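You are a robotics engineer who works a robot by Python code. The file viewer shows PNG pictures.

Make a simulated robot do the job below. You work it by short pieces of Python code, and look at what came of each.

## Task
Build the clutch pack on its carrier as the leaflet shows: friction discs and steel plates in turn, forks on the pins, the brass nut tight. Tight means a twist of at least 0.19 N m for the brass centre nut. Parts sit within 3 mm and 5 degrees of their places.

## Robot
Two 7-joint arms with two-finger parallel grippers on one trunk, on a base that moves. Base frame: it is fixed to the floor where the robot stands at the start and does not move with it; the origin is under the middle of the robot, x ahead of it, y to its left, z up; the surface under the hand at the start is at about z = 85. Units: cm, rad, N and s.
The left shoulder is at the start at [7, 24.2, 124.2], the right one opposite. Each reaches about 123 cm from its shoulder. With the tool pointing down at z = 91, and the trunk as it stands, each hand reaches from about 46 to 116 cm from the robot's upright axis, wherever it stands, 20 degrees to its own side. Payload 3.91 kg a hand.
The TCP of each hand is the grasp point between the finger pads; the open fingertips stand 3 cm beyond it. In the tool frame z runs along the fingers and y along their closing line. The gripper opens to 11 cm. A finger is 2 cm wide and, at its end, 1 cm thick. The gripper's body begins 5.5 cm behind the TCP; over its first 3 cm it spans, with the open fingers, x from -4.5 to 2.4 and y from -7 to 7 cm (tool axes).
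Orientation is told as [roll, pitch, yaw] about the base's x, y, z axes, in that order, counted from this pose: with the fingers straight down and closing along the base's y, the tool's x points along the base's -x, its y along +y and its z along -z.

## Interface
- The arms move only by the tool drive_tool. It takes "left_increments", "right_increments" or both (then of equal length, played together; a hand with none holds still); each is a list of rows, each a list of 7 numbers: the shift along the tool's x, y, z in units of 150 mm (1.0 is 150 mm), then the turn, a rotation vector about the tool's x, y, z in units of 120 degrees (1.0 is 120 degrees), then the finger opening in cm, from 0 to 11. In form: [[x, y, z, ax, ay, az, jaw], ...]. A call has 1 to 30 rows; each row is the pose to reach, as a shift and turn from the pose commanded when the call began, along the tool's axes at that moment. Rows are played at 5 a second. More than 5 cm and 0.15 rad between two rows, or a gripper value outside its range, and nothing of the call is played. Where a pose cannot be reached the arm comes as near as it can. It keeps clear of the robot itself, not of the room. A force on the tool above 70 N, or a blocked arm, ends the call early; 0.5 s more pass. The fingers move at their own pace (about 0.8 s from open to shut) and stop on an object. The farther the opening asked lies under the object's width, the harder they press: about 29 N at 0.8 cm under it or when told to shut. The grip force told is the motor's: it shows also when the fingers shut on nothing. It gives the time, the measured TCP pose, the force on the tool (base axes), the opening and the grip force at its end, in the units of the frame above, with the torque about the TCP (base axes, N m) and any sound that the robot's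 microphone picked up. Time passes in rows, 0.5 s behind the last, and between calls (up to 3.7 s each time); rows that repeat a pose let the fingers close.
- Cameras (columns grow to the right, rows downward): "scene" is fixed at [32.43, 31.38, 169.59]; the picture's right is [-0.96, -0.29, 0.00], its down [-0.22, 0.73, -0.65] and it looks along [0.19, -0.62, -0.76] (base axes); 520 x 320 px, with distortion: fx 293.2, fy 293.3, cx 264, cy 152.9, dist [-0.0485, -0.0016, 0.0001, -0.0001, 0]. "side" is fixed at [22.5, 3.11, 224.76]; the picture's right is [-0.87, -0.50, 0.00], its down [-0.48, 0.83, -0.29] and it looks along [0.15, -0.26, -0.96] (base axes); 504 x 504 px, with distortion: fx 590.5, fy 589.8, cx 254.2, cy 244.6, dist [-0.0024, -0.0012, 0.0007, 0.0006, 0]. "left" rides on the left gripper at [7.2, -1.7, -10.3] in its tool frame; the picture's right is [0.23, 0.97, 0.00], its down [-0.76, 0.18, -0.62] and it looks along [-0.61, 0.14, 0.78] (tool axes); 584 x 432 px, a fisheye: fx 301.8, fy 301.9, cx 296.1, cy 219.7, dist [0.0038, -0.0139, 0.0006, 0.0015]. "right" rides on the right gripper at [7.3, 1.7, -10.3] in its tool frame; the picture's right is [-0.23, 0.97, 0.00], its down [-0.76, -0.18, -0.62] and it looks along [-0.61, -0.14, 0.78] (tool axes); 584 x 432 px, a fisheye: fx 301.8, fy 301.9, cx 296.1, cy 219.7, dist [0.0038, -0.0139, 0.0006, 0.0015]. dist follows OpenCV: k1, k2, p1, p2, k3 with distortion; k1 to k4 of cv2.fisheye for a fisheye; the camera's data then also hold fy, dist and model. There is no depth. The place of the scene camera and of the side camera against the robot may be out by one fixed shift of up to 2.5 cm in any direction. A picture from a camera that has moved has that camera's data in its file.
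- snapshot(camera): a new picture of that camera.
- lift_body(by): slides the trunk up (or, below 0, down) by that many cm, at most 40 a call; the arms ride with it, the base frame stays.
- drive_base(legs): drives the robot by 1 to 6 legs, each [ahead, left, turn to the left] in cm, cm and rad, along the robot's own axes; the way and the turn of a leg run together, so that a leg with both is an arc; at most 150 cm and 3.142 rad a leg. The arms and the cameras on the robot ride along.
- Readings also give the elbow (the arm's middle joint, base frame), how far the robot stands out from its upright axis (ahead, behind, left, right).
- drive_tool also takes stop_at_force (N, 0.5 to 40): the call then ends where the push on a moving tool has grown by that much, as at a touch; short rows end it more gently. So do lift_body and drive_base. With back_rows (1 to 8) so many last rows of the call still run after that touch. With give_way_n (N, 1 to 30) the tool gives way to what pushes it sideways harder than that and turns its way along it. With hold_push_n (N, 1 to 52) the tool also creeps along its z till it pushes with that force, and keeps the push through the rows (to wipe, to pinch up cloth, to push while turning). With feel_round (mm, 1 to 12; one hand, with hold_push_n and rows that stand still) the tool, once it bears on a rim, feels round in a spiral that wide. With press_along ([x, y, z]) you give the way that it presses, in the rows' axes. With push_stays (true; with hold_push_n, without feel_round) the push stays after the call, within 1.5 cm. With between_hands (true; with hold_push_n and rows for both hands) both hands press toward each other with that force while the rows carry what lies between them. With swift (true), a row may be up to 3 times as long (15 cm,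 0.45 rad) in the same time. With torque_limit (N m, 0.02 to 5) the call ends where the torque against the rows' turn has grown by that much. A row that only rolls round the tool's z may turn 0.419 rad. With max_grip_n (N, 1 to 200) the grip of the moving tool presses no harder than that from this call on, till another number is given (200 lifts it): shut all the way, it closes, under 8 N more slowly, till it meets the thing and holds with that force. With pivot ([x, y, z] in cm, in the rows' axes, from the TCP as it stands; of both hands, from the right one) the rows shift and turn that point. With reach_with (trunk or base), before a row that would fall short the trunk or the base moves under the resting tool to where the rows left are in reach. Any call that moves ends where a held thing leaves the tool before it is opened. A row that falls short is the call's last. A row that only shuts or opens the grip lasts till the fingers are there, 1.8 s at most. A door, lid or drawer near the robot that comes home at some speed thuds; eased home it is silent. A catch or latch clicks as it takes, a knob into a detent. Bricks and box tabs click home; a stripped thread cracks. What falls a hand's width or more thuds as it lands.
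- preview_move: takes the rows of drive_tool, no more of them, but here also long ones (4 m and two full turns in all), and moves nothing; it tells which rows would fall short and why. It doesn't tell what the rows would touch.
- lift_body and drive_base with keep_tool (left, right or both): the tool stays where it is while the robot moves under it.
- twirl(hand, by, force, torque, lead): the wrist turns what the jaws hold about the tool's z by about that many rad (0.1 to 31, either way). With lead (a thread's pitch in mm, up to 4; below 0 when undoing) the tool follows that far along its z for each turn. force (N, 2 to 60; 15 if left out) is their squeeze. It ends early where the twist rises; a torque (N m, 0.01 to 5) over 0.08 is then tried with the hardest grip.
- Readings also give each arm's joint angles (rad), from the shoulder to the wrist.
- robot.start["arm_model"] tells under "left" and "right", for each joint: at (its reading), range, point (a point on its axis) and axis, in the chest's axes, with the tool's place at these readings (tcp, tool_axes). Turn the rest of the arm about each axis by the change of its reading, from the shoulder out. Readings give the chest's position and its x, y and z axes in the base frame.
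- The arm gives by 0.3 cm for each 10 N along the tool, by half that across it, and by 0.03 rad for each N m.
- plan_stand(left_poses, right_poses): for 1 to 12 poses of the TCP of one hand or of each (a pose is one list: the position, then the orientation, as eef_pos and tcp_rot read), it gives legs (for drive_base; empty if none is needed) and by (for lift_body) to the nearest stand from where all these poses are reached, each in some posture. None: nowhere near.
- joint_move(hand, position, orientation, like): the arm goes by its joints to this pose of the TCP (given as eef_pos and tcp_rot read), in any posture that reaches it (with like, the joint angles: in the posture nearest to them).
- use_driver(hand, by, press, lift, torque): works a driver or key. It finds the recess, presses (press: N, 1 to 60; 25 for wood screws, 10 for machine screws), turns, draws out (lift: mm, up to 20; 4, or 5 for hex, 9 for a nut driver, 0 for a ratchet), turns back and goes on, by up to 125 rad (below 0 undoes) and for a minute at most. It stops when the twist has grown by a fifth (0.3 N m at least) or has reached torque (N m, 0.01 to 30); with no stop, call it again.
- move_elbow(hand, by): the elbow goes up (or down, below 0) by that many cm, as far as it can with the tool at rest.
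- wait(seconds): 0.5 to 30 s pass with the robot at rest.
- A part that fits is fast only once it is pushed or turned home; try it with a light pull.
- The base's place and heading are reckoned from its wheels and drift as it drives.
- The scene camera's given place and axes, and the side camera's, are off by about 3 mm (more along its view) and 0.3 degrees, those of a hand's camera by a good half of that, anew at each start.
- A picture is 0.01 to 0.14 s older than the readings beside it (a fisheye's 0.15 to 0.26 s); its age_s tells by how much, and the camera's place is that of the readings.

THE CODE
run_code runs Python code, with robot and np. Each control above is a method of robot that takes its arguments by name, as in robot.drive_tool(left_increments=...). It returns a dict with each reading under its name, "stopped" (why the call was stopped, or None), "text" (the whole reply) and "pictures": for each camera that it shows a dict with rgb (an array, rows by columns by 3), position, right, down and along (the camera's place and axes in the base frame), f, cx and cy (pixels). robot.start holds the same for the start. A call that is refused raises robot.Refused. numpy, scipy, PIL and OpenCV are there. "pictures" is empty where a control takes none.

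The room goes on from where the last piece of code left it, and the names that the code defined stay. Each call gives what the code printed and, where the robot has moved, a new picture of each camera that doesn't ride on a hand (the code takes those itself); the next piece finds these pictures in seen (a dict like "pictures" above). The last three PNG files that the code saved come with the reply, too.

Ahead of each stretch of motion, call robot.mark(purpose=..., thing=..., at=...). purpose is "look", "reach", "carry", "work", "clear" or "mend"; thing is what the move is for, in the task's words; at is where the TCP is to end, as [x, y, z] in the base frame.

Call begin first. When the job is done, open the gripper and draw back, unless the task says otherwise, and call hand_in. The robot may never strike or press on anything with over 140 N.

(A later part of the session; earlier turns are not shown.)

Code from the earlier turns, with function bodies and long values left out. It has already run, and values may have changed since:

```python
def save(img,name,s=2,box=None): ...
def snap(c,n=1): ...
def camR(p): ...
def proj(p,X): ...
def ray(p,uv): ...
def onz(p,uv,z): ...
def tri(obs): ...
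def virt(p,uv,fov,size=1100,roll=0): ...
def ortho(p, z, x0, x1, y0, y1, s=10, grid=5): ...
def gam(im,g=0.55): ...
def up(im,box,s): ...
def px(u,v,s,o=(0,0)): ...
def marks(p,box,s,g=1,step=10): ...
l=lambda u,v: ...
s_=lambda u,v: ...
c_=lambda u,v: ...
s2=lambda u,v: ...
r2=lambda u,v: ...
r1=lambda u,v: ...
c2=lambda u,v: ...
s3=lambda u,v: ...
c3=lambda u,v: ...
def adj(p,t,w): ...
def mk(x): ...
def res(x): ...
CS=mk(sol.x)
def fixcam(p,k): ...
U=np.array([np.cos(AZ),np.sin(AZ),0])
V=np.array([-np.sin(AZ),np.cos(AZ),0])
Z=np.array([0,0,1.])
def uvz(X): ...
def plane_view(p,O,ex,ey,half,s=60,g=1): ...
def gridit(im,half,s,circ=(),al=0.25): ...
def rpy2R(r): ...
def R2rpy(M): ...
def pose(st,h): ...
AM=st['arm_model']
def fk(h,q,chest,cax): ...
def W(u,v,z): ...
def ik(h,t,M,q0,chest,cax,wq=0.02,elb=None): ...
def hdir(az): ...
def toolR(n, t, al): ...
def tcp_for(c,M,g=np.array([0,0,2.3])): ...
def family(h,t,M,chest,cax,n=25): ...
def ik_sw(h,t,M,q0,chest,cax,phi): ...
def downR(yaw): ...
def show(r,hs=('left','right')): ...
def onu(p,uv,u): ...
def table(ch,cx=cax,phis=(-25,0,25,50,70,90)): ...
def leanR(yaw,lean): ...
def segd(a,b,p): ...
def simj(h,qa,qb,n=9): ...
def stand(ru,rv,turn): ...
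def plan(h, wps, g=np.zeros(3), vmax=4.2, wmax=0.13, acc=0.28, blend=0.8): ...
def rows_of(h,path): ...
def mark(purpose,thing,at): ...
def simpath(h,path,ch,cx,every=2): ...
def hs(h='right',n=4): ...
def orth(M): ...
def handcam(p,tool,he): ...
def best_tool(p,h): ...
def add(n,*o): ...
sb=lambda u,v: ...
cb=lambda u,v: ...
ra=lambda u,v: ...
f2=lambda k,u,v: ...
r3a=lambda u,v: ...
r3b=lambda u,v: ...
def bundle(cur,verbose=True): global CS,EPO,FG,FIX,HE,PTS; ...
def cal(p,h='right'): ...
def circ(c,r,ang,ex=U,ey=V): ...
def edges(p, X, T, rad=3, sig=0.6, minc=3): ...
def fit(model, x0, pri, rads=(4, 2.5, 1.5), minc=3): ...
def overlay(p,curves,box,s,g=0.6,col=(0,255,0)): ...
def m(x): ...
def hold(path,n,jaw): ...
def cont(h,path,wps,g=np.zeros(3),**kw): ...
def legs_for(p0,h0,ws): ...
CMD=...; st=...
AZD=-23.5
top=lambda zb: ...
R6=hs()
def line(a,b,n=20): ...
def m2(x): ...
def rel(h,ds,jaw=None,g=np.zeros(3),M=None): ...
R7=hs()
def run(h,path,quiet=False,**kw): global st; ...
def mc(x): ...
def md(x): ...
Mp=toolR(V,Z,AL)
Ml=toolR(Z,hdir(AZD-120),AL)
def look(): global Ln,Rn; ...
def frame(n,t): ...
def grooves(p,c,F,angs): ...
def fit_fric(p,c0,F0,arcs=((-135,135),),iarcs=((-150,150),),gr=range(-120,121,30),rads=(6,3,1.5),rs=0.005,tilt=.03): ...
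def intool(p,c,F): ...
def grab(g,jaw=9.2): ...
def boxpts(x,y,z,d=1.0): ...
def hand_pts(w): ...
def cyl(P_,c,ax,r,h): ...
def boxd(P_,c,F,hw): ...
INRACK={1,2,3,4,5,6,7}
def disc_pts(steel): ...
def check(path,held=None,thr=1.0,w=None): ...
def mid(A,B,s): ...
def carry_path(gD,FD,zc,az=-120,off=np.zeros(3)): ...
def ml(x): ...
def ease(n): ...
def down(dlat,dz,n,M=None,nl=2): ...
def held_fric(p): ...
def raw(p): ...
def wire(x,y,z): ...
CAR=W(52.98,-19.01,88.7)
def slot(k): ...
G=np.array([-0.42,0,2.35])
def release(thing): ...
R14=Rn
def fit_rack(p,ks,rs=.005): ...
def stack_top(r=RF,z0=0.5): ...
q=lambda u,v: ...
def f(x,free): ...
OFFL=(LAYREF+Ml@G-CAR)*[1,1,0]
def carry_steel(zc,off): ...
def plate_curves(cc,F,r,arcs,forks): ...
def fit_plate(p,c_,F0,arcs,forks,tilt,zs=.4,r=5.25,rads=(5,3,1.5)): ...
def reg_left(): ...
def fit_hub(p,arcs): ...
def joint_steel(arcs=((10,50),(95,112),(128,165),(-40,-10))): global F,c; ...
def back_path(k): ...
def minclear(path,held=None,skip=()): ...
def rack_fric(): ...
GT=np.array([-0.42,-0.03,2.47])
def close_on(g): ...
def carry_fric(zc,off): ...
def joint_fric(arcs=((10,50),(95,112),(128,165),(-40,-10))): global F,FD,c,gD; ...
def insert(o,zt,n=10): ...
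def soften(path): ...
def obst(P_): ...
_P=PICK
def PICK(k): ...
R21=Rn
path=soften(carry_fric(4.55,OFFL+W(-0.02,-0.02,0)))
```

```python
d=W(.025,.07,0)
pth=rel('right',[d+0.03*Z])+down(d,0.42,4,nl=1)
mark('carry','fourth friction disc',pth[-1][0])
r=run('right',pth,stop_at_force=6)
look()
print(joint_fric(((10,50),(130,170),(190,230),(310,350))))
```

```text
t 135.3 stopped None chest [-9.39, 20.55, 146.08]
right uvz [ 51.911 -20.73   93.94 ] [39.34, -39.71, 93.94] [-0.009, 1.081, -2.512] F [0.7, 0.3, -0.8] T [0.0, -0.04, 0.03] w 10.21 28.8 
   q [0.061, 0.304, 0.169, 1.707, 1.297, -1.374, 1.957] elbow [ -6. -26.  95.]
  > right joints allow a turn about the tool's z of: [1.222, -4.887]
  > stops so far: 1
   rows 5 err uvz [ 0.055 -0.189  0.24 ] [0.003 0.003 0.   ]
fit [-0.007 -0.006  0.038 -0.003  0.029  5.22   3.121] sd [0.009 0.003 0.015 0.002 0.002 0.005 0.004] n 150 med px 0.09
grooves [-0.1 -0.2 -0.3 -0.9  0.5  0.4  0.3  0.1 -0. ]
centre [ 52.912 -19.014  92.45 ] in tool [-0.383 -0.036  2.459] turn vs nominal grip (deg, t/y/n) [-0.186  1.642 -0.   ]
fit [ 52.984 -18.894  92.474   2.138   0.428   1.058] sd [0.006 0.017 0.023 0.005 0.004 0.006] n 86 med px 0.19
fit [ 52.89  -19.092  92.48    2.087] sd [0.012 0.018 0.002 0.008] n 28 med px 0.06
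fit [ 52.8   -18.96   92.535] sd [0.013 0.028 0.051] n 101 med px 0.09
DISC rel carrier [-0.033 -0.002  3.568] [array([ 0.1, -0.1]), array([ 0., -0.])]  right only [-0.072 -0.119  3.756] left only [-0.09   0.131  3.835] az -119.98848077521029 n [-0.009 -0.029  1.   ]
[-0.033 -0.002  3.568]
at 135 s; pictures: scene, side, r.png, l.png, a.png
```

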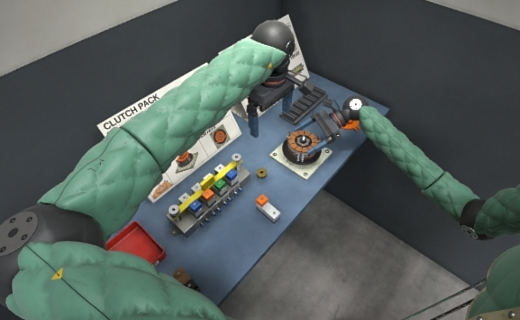

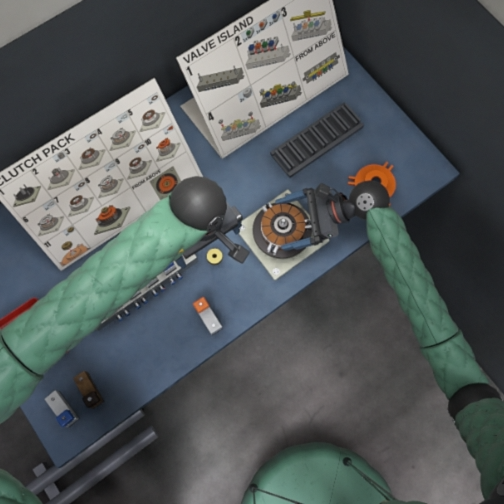

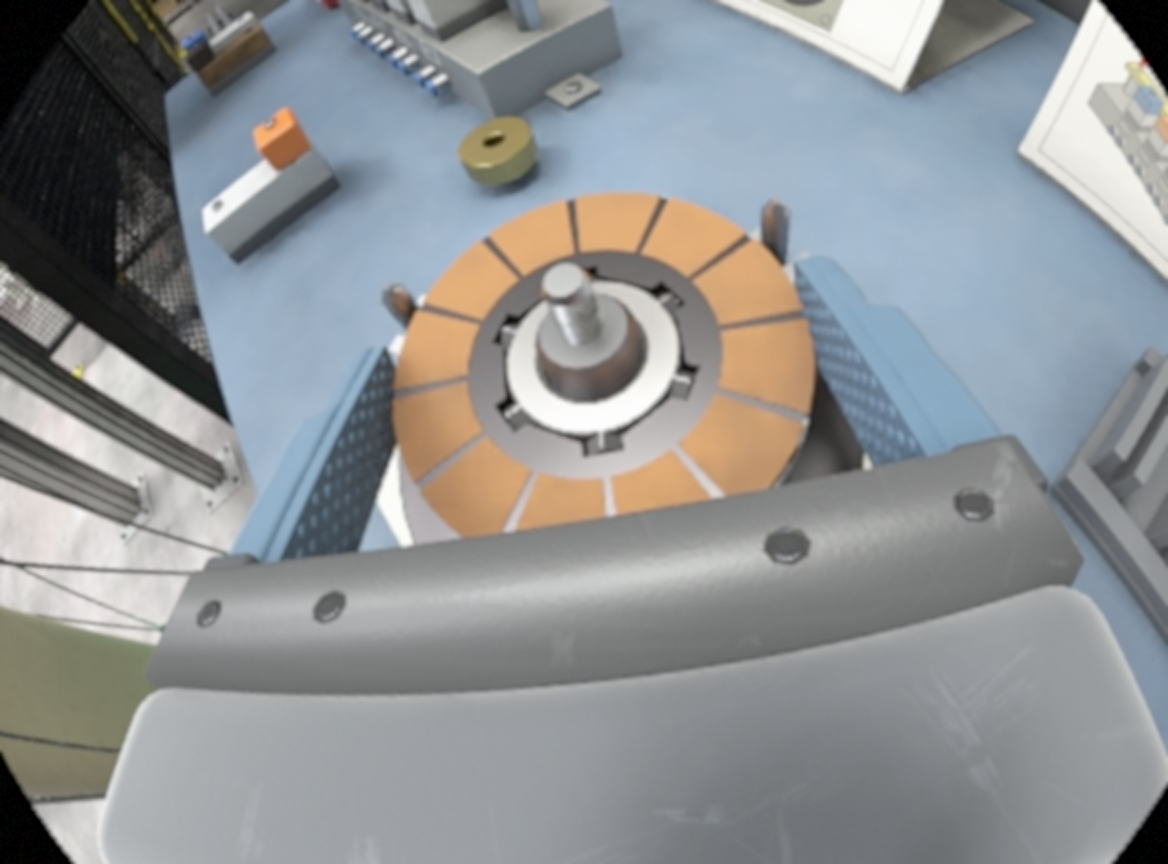

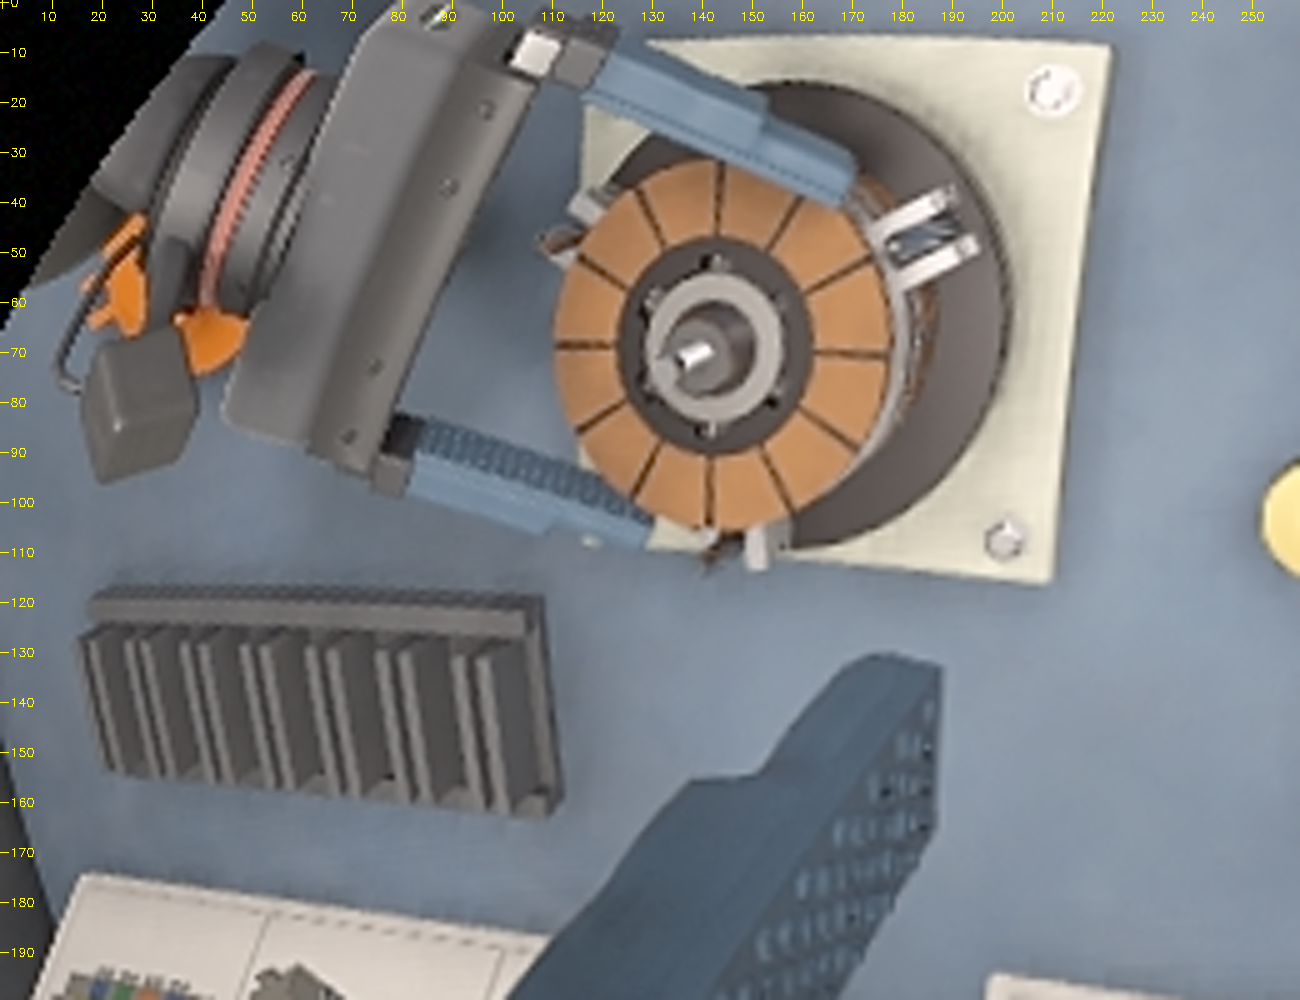

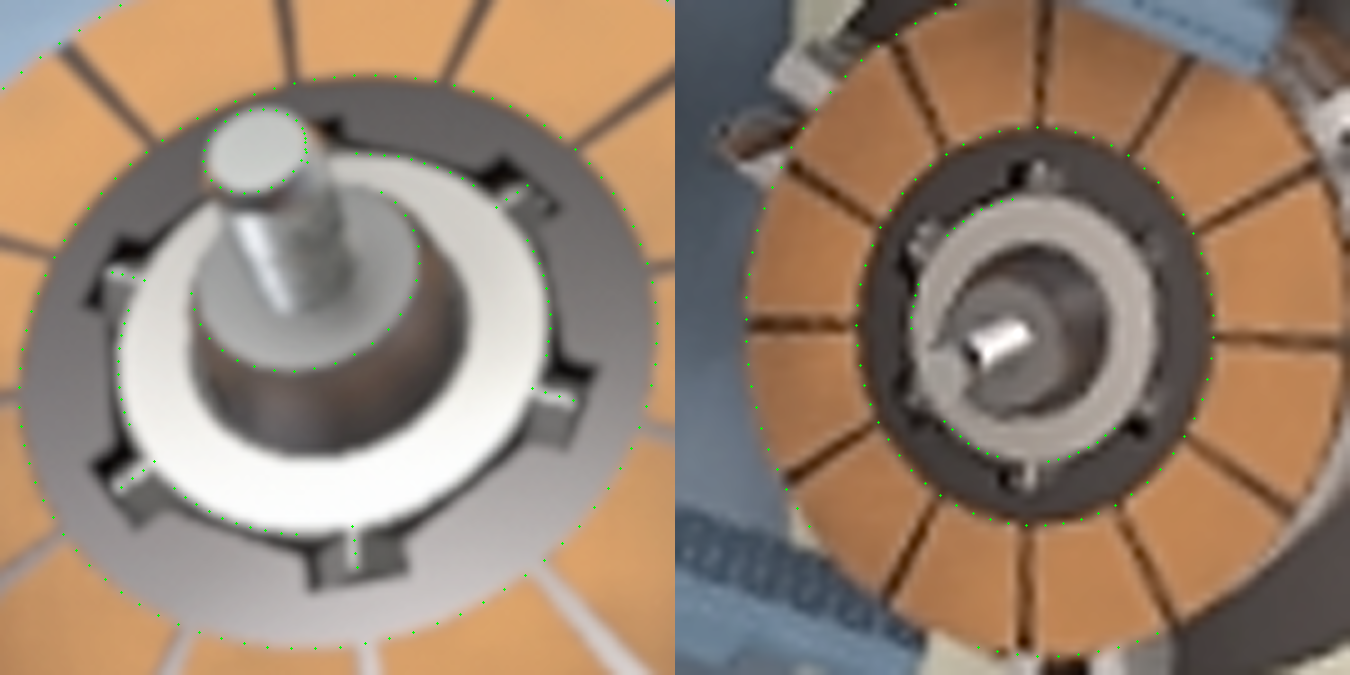

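```python
release('fourth friction disc')
try:
    print(stack_top(5.22,2.94))
except Exception as e: print(e)
```

```text
opened to 11.01 None
fit [ 53.155 -19.483  88.7     7.153] sd [0.018 0.019 0.002 0.009] n 47 med px 0.33
fit [ 53.128 -19.465  91.832   5.25 ] sd [0.022 0.035 0.068 0.018] n 38 med px 0.18
top of stack above flange 3.1324629262764176 [-0.027  0.018]
None
at 136 s; pictures: scene, side
```

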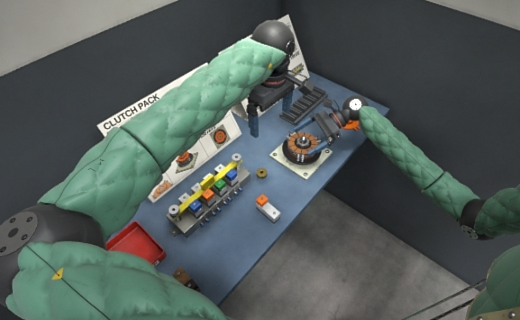

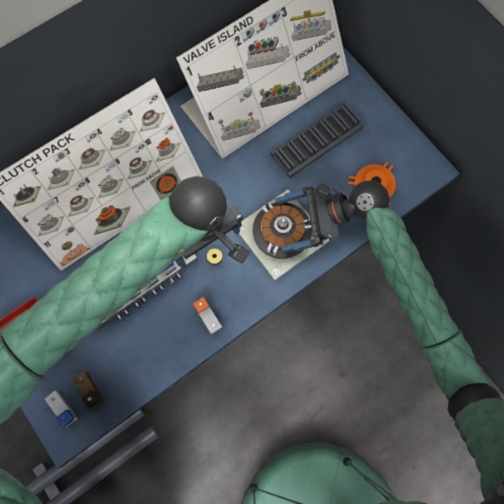

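```python
look()
import inspect
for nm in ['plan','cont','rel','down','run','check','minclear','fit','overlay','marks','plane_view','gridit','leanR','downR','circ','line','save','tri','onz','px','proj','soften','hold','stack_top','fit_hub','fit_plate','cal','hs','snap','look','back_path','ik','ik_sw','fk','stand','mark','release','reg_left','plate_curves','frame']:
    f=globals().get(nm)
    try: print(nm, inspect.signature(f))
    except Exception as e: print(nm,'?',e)
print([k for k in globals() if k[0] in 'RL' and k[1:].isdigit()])
print(CS.keys())
```

```text
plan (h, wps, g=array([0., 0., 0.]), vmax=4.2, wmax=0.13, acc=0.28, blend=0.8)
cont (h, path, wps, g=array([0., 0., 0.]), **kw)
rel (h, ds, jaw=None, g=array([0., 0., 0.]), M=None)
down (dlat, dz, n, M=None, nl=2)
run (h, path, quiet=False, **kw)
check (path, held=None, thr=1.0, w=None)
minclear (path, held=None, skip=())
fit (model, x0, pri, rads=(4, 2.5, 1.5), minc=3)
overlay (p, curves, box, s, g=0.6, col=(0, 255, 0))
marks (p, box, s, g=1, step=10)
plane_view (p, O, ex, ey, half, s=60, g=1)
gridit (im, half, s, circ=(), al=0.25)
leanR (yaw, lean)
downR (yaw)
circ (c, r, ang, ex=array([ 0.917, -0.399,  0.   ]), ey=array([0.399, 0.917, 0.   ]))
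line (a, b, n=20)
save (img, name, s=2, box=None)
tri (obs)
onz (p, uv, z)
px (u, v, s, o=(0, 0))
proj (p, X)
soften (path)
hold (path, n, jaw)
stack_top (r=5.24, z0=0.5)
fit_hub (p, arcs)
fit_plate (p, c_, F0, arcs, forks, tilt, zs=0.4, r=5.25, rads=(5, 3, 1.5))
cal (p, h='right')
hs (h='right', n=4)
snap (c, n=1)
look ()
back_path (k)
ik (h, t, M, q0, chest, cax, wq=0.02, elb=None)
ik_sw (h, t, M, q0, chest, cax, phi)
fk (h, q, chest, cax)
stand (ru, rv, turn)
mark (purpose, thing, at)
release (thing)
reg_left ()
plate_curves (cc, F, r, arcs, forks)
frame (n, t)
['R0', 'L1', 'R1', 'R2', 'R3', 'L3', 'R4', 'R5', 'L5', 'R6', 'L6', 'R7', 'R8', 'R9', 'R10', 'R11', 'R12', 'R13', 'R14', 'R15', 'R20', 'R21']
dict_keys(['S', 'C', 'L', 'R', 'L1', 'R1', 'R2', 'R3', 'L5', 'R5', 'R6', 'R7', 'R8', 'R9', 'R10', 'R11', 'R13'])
at 136 s; pictures: r.png, l.png
```

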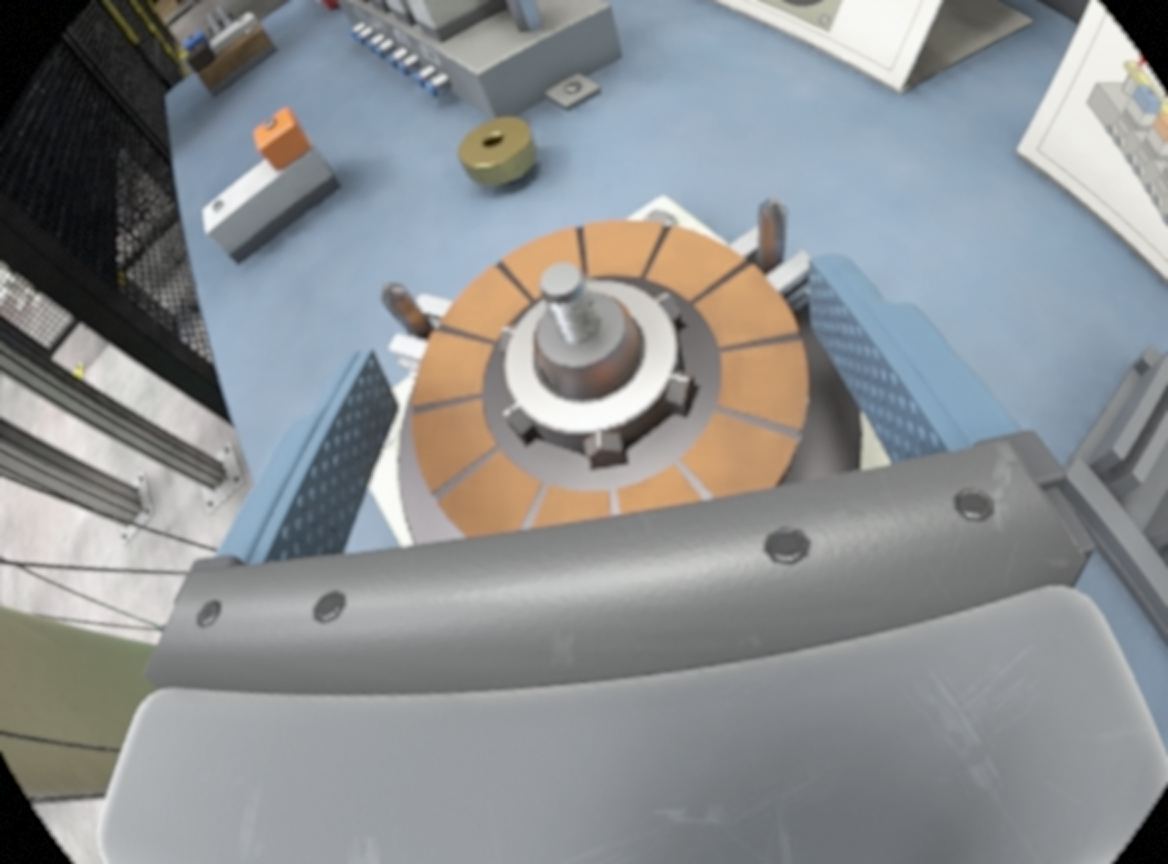

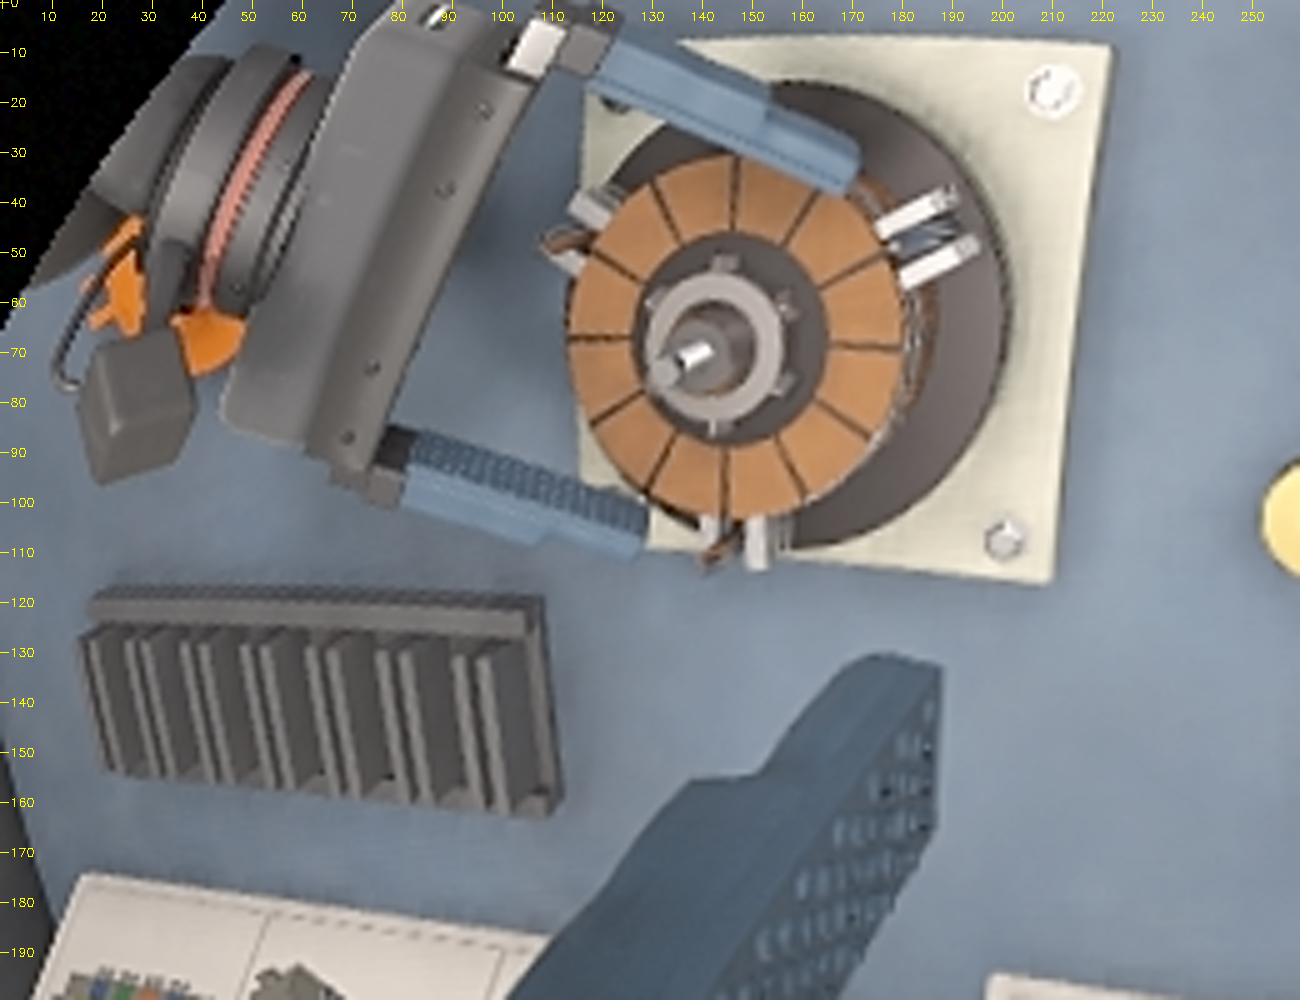

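```python
def inv(p,X): return proj(p,X)
OP=W(49.5,-45.5,86)
tiles=[]
for k in ['R0','R1','R2','R3','R4','R5','R6','R7','R8','R9','R10','R11','R12','R13','R14','R15','R20','R21']:
    p=globals()[k]
    try:
        uv=np.ravel(proj(p,OP)); print(k,np.round(uvz(np.array(p['position'])),1),np.round(uv), round(float(np.linalg.norm(OP-np.array(p['position']))),1))
    except Exception as e: print(k,e)
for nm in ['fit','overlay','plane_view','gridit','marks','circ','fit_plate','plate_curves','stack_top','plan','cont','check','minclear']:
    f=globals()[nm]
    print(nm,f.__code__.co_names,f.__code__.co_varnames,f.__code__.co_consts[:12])
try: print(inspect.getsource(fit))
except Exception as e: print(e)
```

```text
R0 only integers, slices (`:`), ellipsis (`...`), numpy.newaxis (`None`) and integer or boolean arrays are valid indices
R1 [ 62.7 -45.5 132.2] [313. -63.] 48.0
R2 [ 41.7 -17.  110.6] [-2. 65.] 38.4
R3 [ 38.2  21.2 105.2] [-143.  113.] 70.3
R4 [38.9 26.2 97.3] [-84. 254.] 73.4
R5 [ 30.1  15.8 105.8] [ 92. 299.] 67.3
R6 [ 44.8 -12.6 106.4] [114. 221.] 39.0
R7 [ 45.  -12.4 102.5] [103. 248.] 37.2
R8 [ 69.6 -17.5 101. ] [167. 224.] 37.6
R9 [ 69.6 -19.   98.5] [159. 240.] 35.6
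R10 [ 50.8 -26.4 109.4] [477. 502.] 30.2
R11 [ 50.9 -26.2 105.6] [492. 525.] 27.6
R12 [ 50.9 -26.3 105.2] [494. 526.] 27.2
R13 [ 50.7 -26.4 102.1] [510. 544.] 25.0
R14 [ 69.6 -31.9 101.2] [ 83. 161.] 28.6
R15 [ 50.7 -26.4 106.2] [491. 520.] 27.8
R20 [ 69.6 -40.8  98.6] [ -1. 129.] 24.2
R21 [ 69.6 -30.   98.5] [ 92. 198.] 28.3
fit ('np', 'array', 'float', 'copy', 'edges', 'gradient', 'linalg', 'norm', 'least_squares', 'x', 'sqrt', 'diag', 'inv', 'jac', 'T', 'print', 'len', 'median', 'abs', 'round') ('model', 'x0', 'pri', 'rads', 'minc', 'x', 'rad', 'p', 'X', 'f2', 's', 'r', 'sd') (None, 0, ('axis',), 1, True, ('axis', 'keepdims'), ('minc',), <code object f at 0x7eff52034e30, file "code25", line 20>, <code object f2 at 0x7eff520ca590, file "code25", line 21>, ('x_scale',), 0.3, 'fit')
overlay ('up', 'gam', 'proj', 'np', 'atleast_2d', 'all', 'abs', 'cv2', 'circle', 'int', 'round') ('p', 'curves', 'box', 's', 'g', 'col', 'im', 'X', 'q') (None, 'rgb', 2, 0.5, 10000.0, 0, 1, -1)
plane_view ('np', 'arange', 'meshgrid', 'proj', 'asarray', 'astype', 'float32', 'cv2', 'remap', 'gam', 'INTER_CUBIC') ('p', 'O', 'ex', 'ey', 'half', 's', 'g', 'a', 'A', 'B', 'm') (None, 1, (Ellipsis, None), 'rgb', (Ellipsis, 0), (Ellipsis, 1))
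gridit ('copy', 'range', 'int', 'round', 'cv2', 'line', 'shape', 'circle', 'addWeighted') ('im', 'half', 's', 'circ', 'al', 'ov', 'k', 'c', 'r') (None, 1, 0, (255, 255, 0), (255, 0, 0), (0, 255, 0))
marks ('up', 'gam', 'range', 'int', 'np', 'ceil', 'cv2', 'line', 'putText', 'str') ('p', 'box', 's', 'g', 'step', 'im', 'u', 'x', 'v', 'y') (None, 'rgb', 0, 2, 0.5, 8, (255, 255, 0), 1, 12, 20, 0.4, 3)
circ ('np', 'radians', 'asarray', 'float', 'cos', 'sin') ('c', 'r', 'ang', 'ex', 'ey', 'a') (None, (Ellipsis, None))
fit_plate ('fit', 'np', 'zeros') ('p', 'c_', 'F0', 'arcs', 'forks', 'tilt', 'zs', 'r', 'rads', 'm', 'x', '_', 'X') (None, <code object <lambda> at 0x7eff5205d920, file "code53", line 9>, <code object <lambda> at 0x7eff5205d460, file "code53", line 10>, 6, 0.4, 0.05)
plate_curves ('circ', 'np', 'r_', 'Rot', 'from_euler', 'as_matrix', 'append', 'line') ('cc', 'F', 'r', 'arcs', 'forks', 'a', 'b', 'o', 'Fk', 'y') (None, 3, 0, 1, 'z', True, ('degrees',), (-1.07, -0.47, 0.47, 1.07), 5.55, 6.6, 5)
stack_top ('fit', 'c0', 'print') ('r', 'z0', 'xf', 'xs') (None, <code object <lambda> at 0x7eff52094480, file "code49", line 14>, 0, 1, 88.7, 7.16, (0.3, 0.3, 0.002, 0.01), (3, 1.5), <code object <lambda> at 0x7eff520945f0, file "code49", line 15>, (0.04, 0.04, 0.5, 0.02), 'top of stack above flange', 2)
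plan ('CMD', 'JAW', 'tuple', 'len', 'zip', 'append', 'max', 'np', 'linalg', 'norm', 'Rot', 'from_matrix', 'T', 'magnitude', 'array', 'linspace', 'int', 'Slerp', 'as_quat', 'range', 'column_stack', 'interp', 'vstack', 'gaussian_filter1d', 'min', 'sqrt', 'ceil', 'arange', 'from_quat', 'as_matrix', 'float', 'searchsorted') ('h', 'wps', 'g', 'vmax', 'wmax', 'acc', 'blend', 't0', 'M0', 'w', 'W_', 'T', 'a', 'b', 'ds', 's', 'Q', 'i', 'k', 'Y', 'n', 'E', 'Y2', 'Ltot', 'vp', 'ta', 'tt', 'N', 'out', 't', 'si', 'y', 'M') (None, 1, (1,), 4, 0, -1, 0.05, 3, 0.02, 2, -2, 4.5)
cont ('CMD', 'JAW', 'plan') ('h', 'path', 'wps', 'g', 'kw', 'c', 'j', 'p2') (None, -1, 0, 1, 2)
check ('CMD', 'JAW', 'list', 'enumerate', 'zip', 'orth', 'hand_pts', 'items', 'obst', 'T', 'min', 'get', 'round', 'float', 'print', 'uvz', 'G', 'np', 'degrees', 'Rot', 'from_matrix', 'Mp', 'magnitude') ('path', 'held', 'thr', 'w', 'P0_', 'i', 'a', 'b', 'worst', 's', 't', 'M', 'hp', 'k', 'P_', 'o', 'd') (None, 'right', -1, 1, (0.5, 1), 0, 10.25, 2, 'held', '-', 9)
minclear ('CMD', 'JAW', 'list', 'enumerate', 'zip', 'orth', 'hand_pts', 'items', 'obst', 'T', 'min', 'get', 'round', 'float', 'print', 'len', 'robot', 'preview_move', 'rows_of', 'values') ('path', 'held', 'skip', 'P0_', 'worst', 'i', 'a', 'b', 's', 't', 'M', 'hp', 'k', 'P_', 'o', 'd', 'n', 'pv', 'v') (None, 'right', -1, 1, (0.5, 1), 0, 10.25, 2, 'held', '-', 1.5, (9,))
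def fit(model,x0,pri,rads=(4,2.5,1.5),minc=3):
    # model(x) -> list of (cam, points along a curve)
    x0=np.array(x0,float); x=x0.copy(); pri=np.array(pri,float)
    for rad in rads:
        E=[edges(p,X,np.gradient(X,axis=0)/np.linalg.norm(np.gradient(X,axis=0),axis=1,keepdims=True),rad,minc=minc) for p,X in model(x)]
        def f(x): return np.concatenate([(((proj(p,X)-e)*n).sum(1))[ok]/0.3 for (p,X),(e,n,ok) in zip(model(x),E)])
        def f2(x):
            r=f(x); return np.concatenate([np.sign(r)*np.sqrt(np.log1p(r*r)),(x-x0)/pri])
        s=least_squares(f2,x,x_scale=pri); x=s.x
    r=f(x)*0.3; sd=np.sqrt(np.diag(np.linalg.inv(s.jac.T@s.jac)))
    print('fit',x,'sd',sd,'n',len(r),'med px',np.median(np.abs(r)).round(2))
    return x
at 136 s; pictures: none, as the robot has not moved
```

```python
tiles=[]
for k in ['R6','R7','R8','R9','R14','R21']:
    p=globals()[k]
    uv=np.ravel(proj(p,OP)).astype(int)
    x0=max(0,uv[0]-80); y0=max(0,uv[1]-70)
    tiles.append(marks(p,(x0,y0,x0+160,y0+140),4,1,20))
save(np.vstack([np.hstack(tiles[:3]),np.hstack(tiles[3:])]),'a.png',1)
```

```text
at 136 s; pictures: a.png
```

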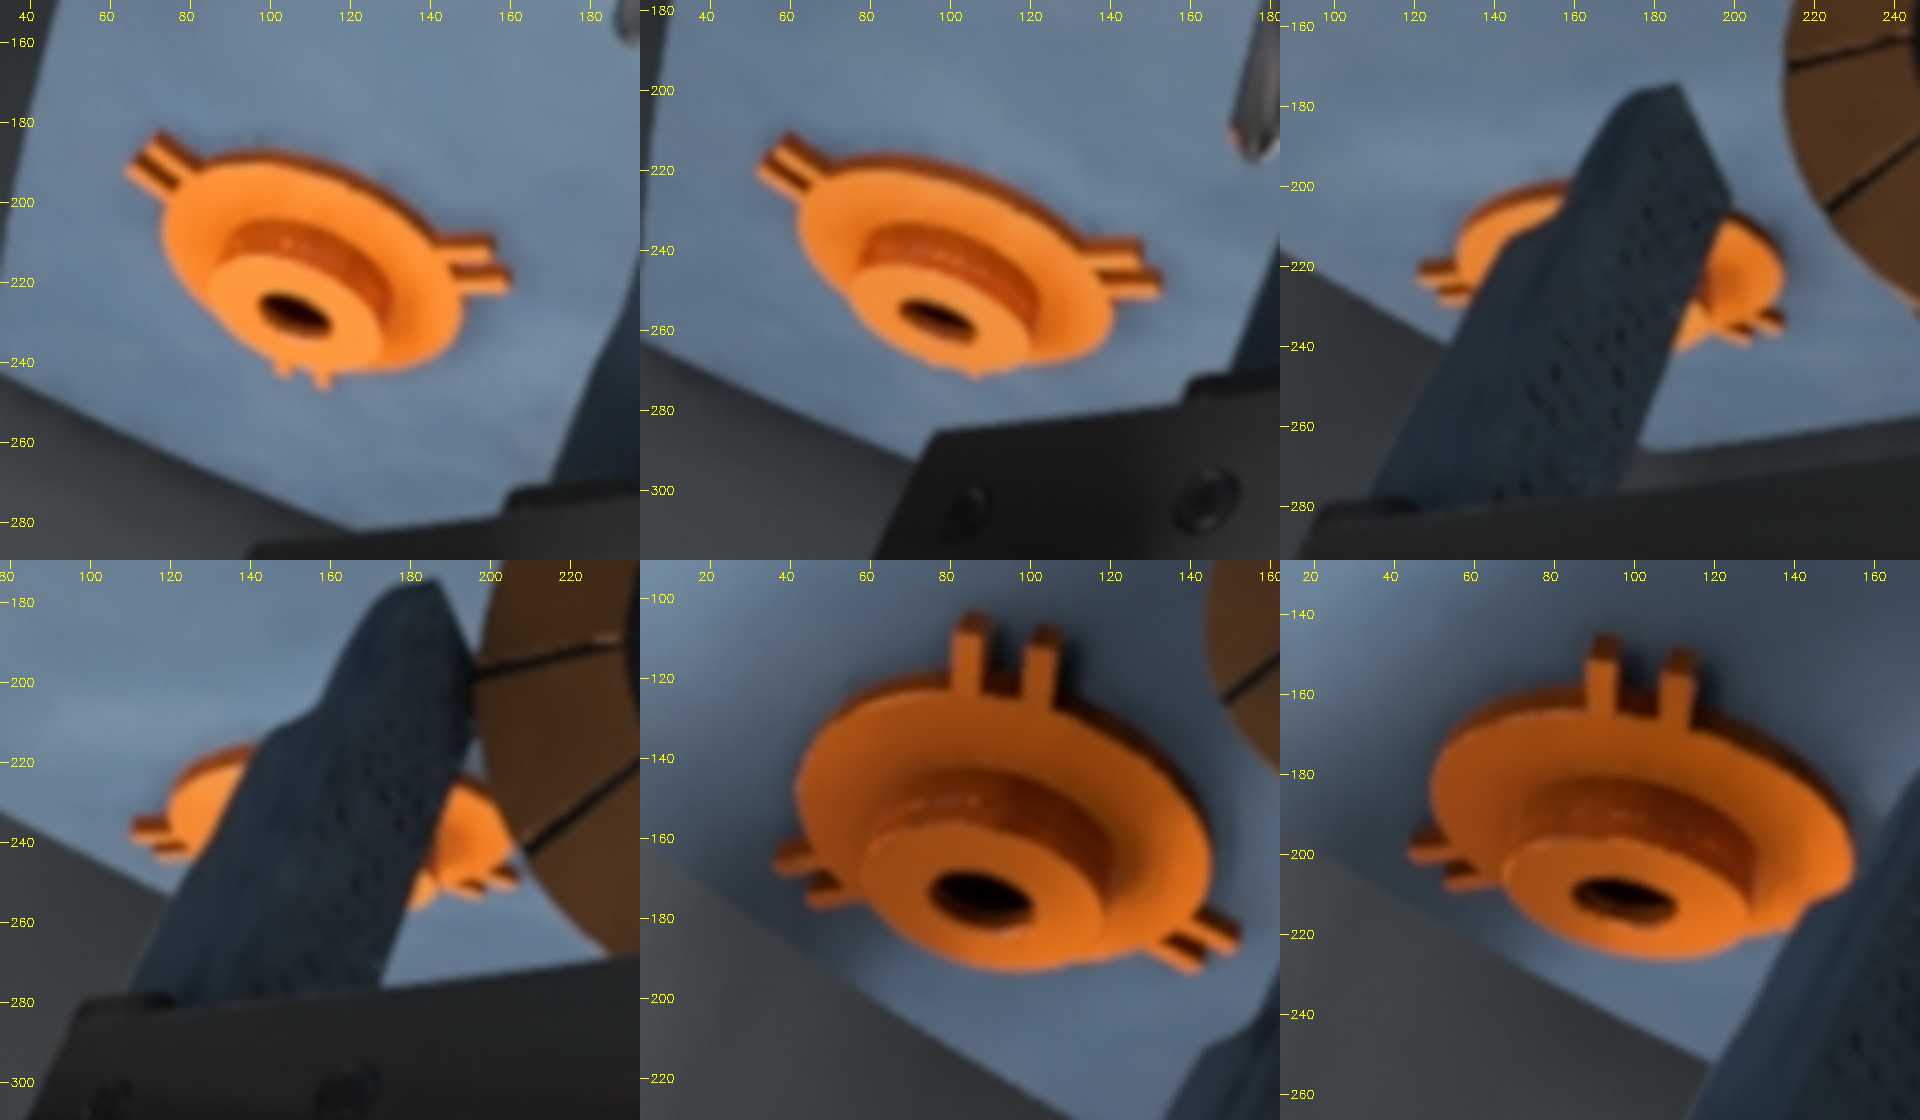

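```python
def org(k):
    uv=np.ravel(proj(globals()[k],OP)).astype(int); return (max(0,uv[0]-80),max(0,uv[1]-70))
P6=dict(CS['R6'],rgb=R6['rgb']);P7=dict(CS['R7'],rgb=R7['rgb'])
cam={'R6':P6,'R7':P7,'R14':R14,'R21':R21}
def T_(d):
    X,e=tri([(cam[k],px(*v,4,org(k))) for k,v in d.items()]); print(uvz(X),e); return X
B=T_({'R6':(296,316),'R7':(298,322),'R14':(342,341),'R21':(344,342)})
# fork tip (top, middle of prong) pointing to +u+v
a=T_({'R6':(492,257),'R7':(501,261),'R14':(329,71),'R21':(322,98)})
b=T_({'R6':(507,286),'R7':(520,291),'R14':(401,85),'R21':(399,112)})
print(np.degrees(np.arctan2(*uvz((a+b)/2-B)[1::-1])),np.linalg.norm(a-b),np.linalg.norm(((a+b)/2-B)[:2]))
```

```text
[ 49.561 -46.452  87.043] [array([0.1, 0.2]), array([ 0.2, -0.7]), array([-0.2,  0.3]), array([0.1, 0.5])]
[ 53.838 -41.061  85.537] [array([ 0.4, -0.4]), array([-0.1, -0. ]), array([0. , 0.1]), array([-0. ,  0.7])]
[ 54.895 -42.118  85.53 ] [array([0.5, 0. ]), array([-0.2, -0.4]), array([0.3, 0.2]), array([-0.3,  0.7])]
45.3387407748452 1.494957343199035 6.836342524187064
at 136 s; pictures: none, as the robot has not moved
```

```python
def om(x,p):
    u,v,zb,zp,rb,ri,rp,az=x
    ca=np.degrees(np.arctan2(*uvz(np.array(p['position'])-W(u,v,86))[1::-1]))
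    cs=[circ(W(u,v,zb),rb,ca+np.r_[-70:71:5]),circ(W(u,v,zb),ri,np.r_[0:360:12]),circ(W(u,v,zp),rb,ca+np.r_[-50:51:5])]
    for k in range(3):
        A=az+120*k
        an=A+np.r_[16:105:4]; an=an[np.abs((an-ca+180)%360-180)<115]
        if len(an)>2 and np.all(np.diff(an)<5): cs.append(circ(W(u,v,zp),rp,an))
        if abs((A-ca+180)%360-180)<90:
            e=hdir(AZD+A);f=hdir(AZD+A+90)
            for y in (-1.07,-.47,.47,1.07): cs.append(line(W(u,v,zp)+5.55*e+y*f,W(u,v,zp)+6.6*e+y*f,5))
    return cs
def mm(x):
    out=[]
    for i,(k,p) in enumerate(cam.items()):
        xx=x[:8].copy(); o=x[8+3*i:11+3*i]; xx[:4]+=[o[0],o[1],o[2],o[2]]
        out+=[(p,c) for c in om(xx,p)]
    return out
xo=fit(mm,[49.56,-46.45,87.04,85.54,2.85,1.2,5.25,45.3]+[0]*12,[.3,.3,.3,.3,.3,.2,.05,3]+[.06]*12,(3,2,1.5))
tiles=[]
for k,p in cam.items():
    o=org(k); tiles.append(overlay(p,[c for pp,c in mm(xo) if pp is p],np.array([*o,o[0]+160,o[1]+140]),4,0.8))
save(np.vstack([np.hstack(tiles[:2]),np.hstack(tiles[2:])]),'a.png',1)
```

```text
fit [ 49.533 -46.463  86.975  85.556   2.894   1.173   5.244  45.39   -0.051
   0.008   0.013   0.01   -0.002   0.036   0.003  -0.015  -0.016   0.036
   0.009  -0.035] sd [0.034 0.053 0.04  0.042 0.008 0.007 0.01  0.06  0.038 0.043 0.036 0.038
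 0.045 0.034 0.04  0.038 0.034 0.04  0.037 0.033] n 614 med px 0.19
at 136 s; pictures: a.png
```

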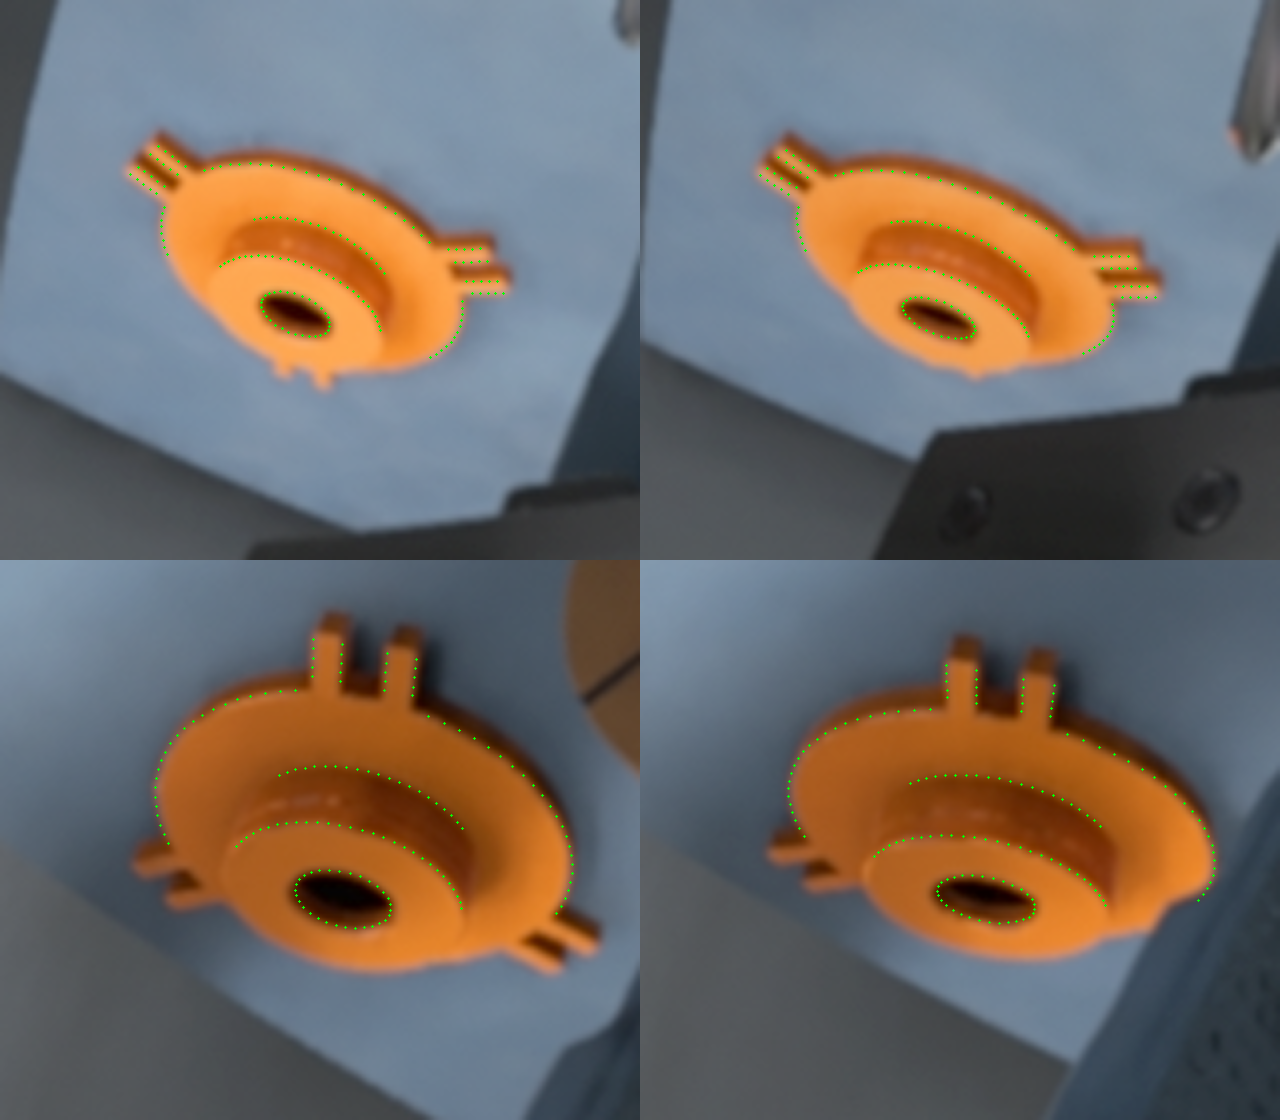

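```python
STACK=2.94
OPc=W(49.53,-46.46,0); FAZ=45.39
GT=np.array([0,0,3.0])
ch=np.array(st['chest']) if 'chest' in st else None
print([k for k in st.keys()])
chest,cx=stand(-18.4,15.4,-25.5)
q0=np.array([0.061,0.304,0.169,1.707,1.297,-1.374,1.957])
print(np.array(AM['right']['range']).T)
for yp in (-120,-105,-90,-74.6,-60):
    yl=yp+120-FAZ
    Ma,Mb=downR(AZD+yp),downR(AZD+yl)
    P_=[(OPc+99*Z,Ma,7.6),(OPc+88.86*Z,Ma,7.6),(OPc+100*Z,Ma,7.6),(CAR*[1,1,0]+100.5*Z,Mb,7.6),(CAR*[1,1,0]+95.5*Z,Mb,7.6)]
    print(yp,robot.preview_move(right_increments=rows_of('right',P_))['text'][:400])
    q=q0
    for t,M,_ in P_:
        q,e=ik('right',t,M,q,chest,cx); print('   ',q.round(2),round(e,2),uvz(fk('right',q,chest,cx)[2][3]).round())
```

```text
['stopped', 'text', 'time', 'left_eef_pos', 'left_tcp_rot', 'left_contact_force', 'left_mean force', 'left_wrist_torque', 'left_width', 'left_grip_force', 'left_joint angles', 'left_elbow', 'right_eef_pos', 'right_tcp_rot', 'right_contact_force', 'right_mean force', 'right_wrist_torque', 'right_width', 'right_grip_force', 'right_joint angles', 'right_elbow', "right joints allow a turn about the tool's z of", 'trunk travel left (down, up)', 'robot x, y, heading', 'stands out', 'chest position', 'chest axes', 'stops so far', 'pictures']
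[[-1.152 -0.401 -2.566  0.035 -2.862 -2.007 -3.002]
 [ 2.967  2.566  2.566  2.513  2.862  2.007  3.002]]
-120 every row is in reach
    [ 0.24  0.77 -0.07  1.64  0.79 -1.8   2.16] 0.0 [  0. -47. 109.]
    [ 0.21  0.71 -0.11  1.52  0.73 -1.65  2.11] 0.0 [ -0. -45. 107.]
    [ 0.24  0.77 -0.06  1.65  0.8  -1.82  2.17] 0.0 [  0. -47. 109.]
    [ 0.46  0.67 -0.52  1.82  0.82 -1.84  1.34] 0.0 [ 10. -42. 109.]
    [ 0.43  0.66 -0.55  1.76  0.78 -1.77  1.32] 0.0 [  9. -42. 107.]
-105 every row is in reach
    [ 0.24  0.81 -0.11  1.64  0.83 -1.77  1.93] 0.0 [  0. -48. 110.]
    [ 0.21  0.75 -0.16  1.52  0.77 -1.63  1.88] 0.0 [ -1. -46. 108.]
    [ 0.25  0.81 -0.11  1.65  0.84 -1.79  1.93] 0.0 [  0. -49. 111.]
    [ 0.48  0.69 -0.56  1.82  0.84 -1.82  1.1 ] 0.0 [ 10. -43. 109.]
    [ 0.45  0.68 -0.58  1.76  0.8  -1.75  1.08] 0.0 [  9. -42. 108.]
-90 every row is in reach
    [ 0.25  0.84 -0.15  1.64  0.87 -1.75  1.69] 0.0 [ -0. -50. 112.]
    [ 0.22  0.78 -0.2   1.52  0.8  -1.6   1.64] 0.0 [ -1. -47. 109.]
    [ 0.26  0.85 -0.15  1.65  0.88 -1.76  1.7 ] 0.0 [  0. -50. 112.]
    [ 0.5   0.71 -0.59  1.82  0.86 -1.8   0.85] 0.0 [ 10. -44. 110.]
    [ 0.46  0.7  -0.61  1.76  0.82 -1.73  0.83] 0.0 [  9. -43. 109.]
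-74.6 every row is in reach
    [ 0.26  0.87 -0.19  1.64  0.9  -1.72  1.44] 0.0 [ -0. -51. 113.]
    [ 0.23  0.81 -0.24  1.52  0.83 -1.58  1.39] 0.0 [ -0. -48. 110.]
    [ 0.26  0.88 -0.18  1.65  0.91 -1.73  1.45] 0.0 [  0. -51. 113.]
    [ 0.51  0.73 -0.61  1.82  0.88 -1.79  0.6 ] 0.0 [ 11. -44. 111.]
    [ 0.48  0.71 -0.64  1.76  0.84 -1.71  0.58] 0.0 [ 10. -44. 110.]
-60 every row is in reach
    [ 0.26  0.89 -0.21  1.64  0.92 -1.7   1.2 ] 0.0 [ -0. -51. 114.]
    [ 0.23  0.82 -0.26  1.52  0.85 -1.57  1.15] 0.0 [ -0. -49. 111.]
    [ 0.27  0.89 -0.21  1.65  0.93 -1.72  1.21] 0.0 [ -0. -51. 114.]
    [ 0.52  0.74 -0.63  1.82  0.89 -1.78  0.35] 0.0 [ 11. -45. 112.]
    [ 0.49  0.72 -0.66  1.76  0.85 -1.7   0.33] 0.0 [ 10. -44. 110.]
at 136 s; pictures: scene, side
```

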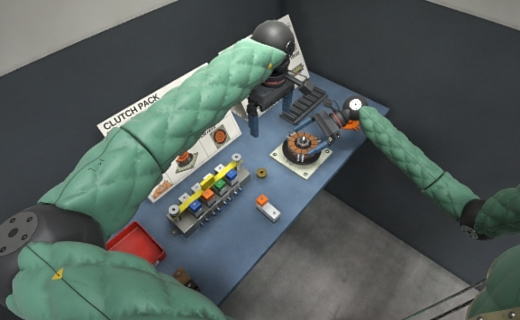

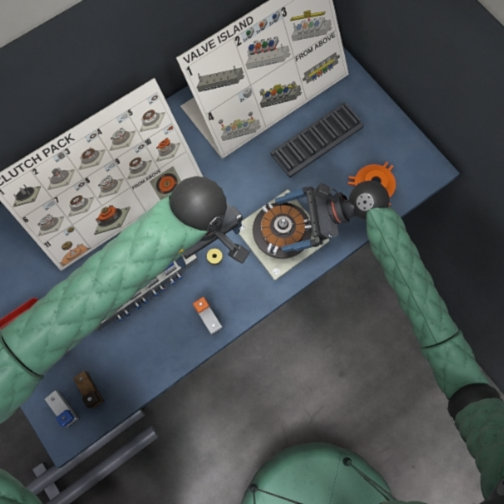

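```python
YP=-74.6
Ma=downR(AZD+YP); Mb=downR(AZD+YP+120-FAZ)
t0,M0=CMD['right']; g0=t0+M0@G; tdir=hdir(AZD-120)
up_=g0*[1,1,0]+(CAR[2]+6.7)*Z+1.2*tdir
tg=OPc+88.87*Z; pg=tg+Ma@G
pth=plan('right',[(g0+1.2*Z,M0,11,0.4),(up_,M0,11,0.7),(up_+0.22*(pg-up_)*[1,1,0]+0.8*Z,mid(M0,Ma,0.2),11),(pg+7*Z+0.8*V,Ma,7.6),(pg+2.5*Z,Ma,7.6,0.6),(pg,Ma,7.6,0.3)],G,blend=0.55)
pth=soften(pth)
print(minclear(pth,skip=('fing-table',)))
for t,M,j in pth: print(uvz(t+M@GT).round(2),np.degrees(R2rpy(M)).round(),j)
```

```text
20 {'fing-stack': (0.22, 0)}
0.22
[ 53.16 -18.29  92.55] [   0.   62. -143.] 11.0
[ 53.07 -18.46  93.34] [   0.   62. -143.] 11.0
[ 52.78 -19.22  94.64] [   1.   61. -142.] 11.0
[ 52.36 -21.39  95.64] [   3.   58. -138.] 11.0
[ 52.03 -24.21  95.93] [   6.   52. -132.] 11.0
[ 51.72 -26.86  95.8 ] [   7.   46. -127.] 7.6
[ 51.42 -29.37  95.41] [   8.   39. -122.] 7.6
[ 51.12 -31.88  95.  ] [   8.   33. -118.] 7.6
[ 50.82 -34.4   94.59] [   7.   27. -115.] 7.6
[ 50.52 -36.93  94.19] [   6.   21. -111.] 7.6
[ 50.23 -39.47  93.8 ] [   5.   14. -107.] 7.6
[ 49.94 -42.02  93.41] [   3.    8. -104.] 7.6
[ 49.67 -44.44  92.88] [   1.    3. -100.] 7.6
[ 49.54 -45.83  91.34] [  0.   0. -98.] 7.6
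[ 49.53 -46.3   89.09] [  0.   0. -98.] 7.6
[ 49.53 -46.45  87.49] [  0.   0. -98.] 7.6
[ 49.53 -46.46  86.58] [  0.   0. -98.] 7.6
[ 49.53 -46.46  86.05] [  0.   0. -98.] 7.6
[ 49.53 -46.46  85.91] [  0.   0. -98.] 7.6
[ 49.53 -46.46  85.87] [  0.   0. -98.] 7.6
at 136 s; pictures: scene, side
```

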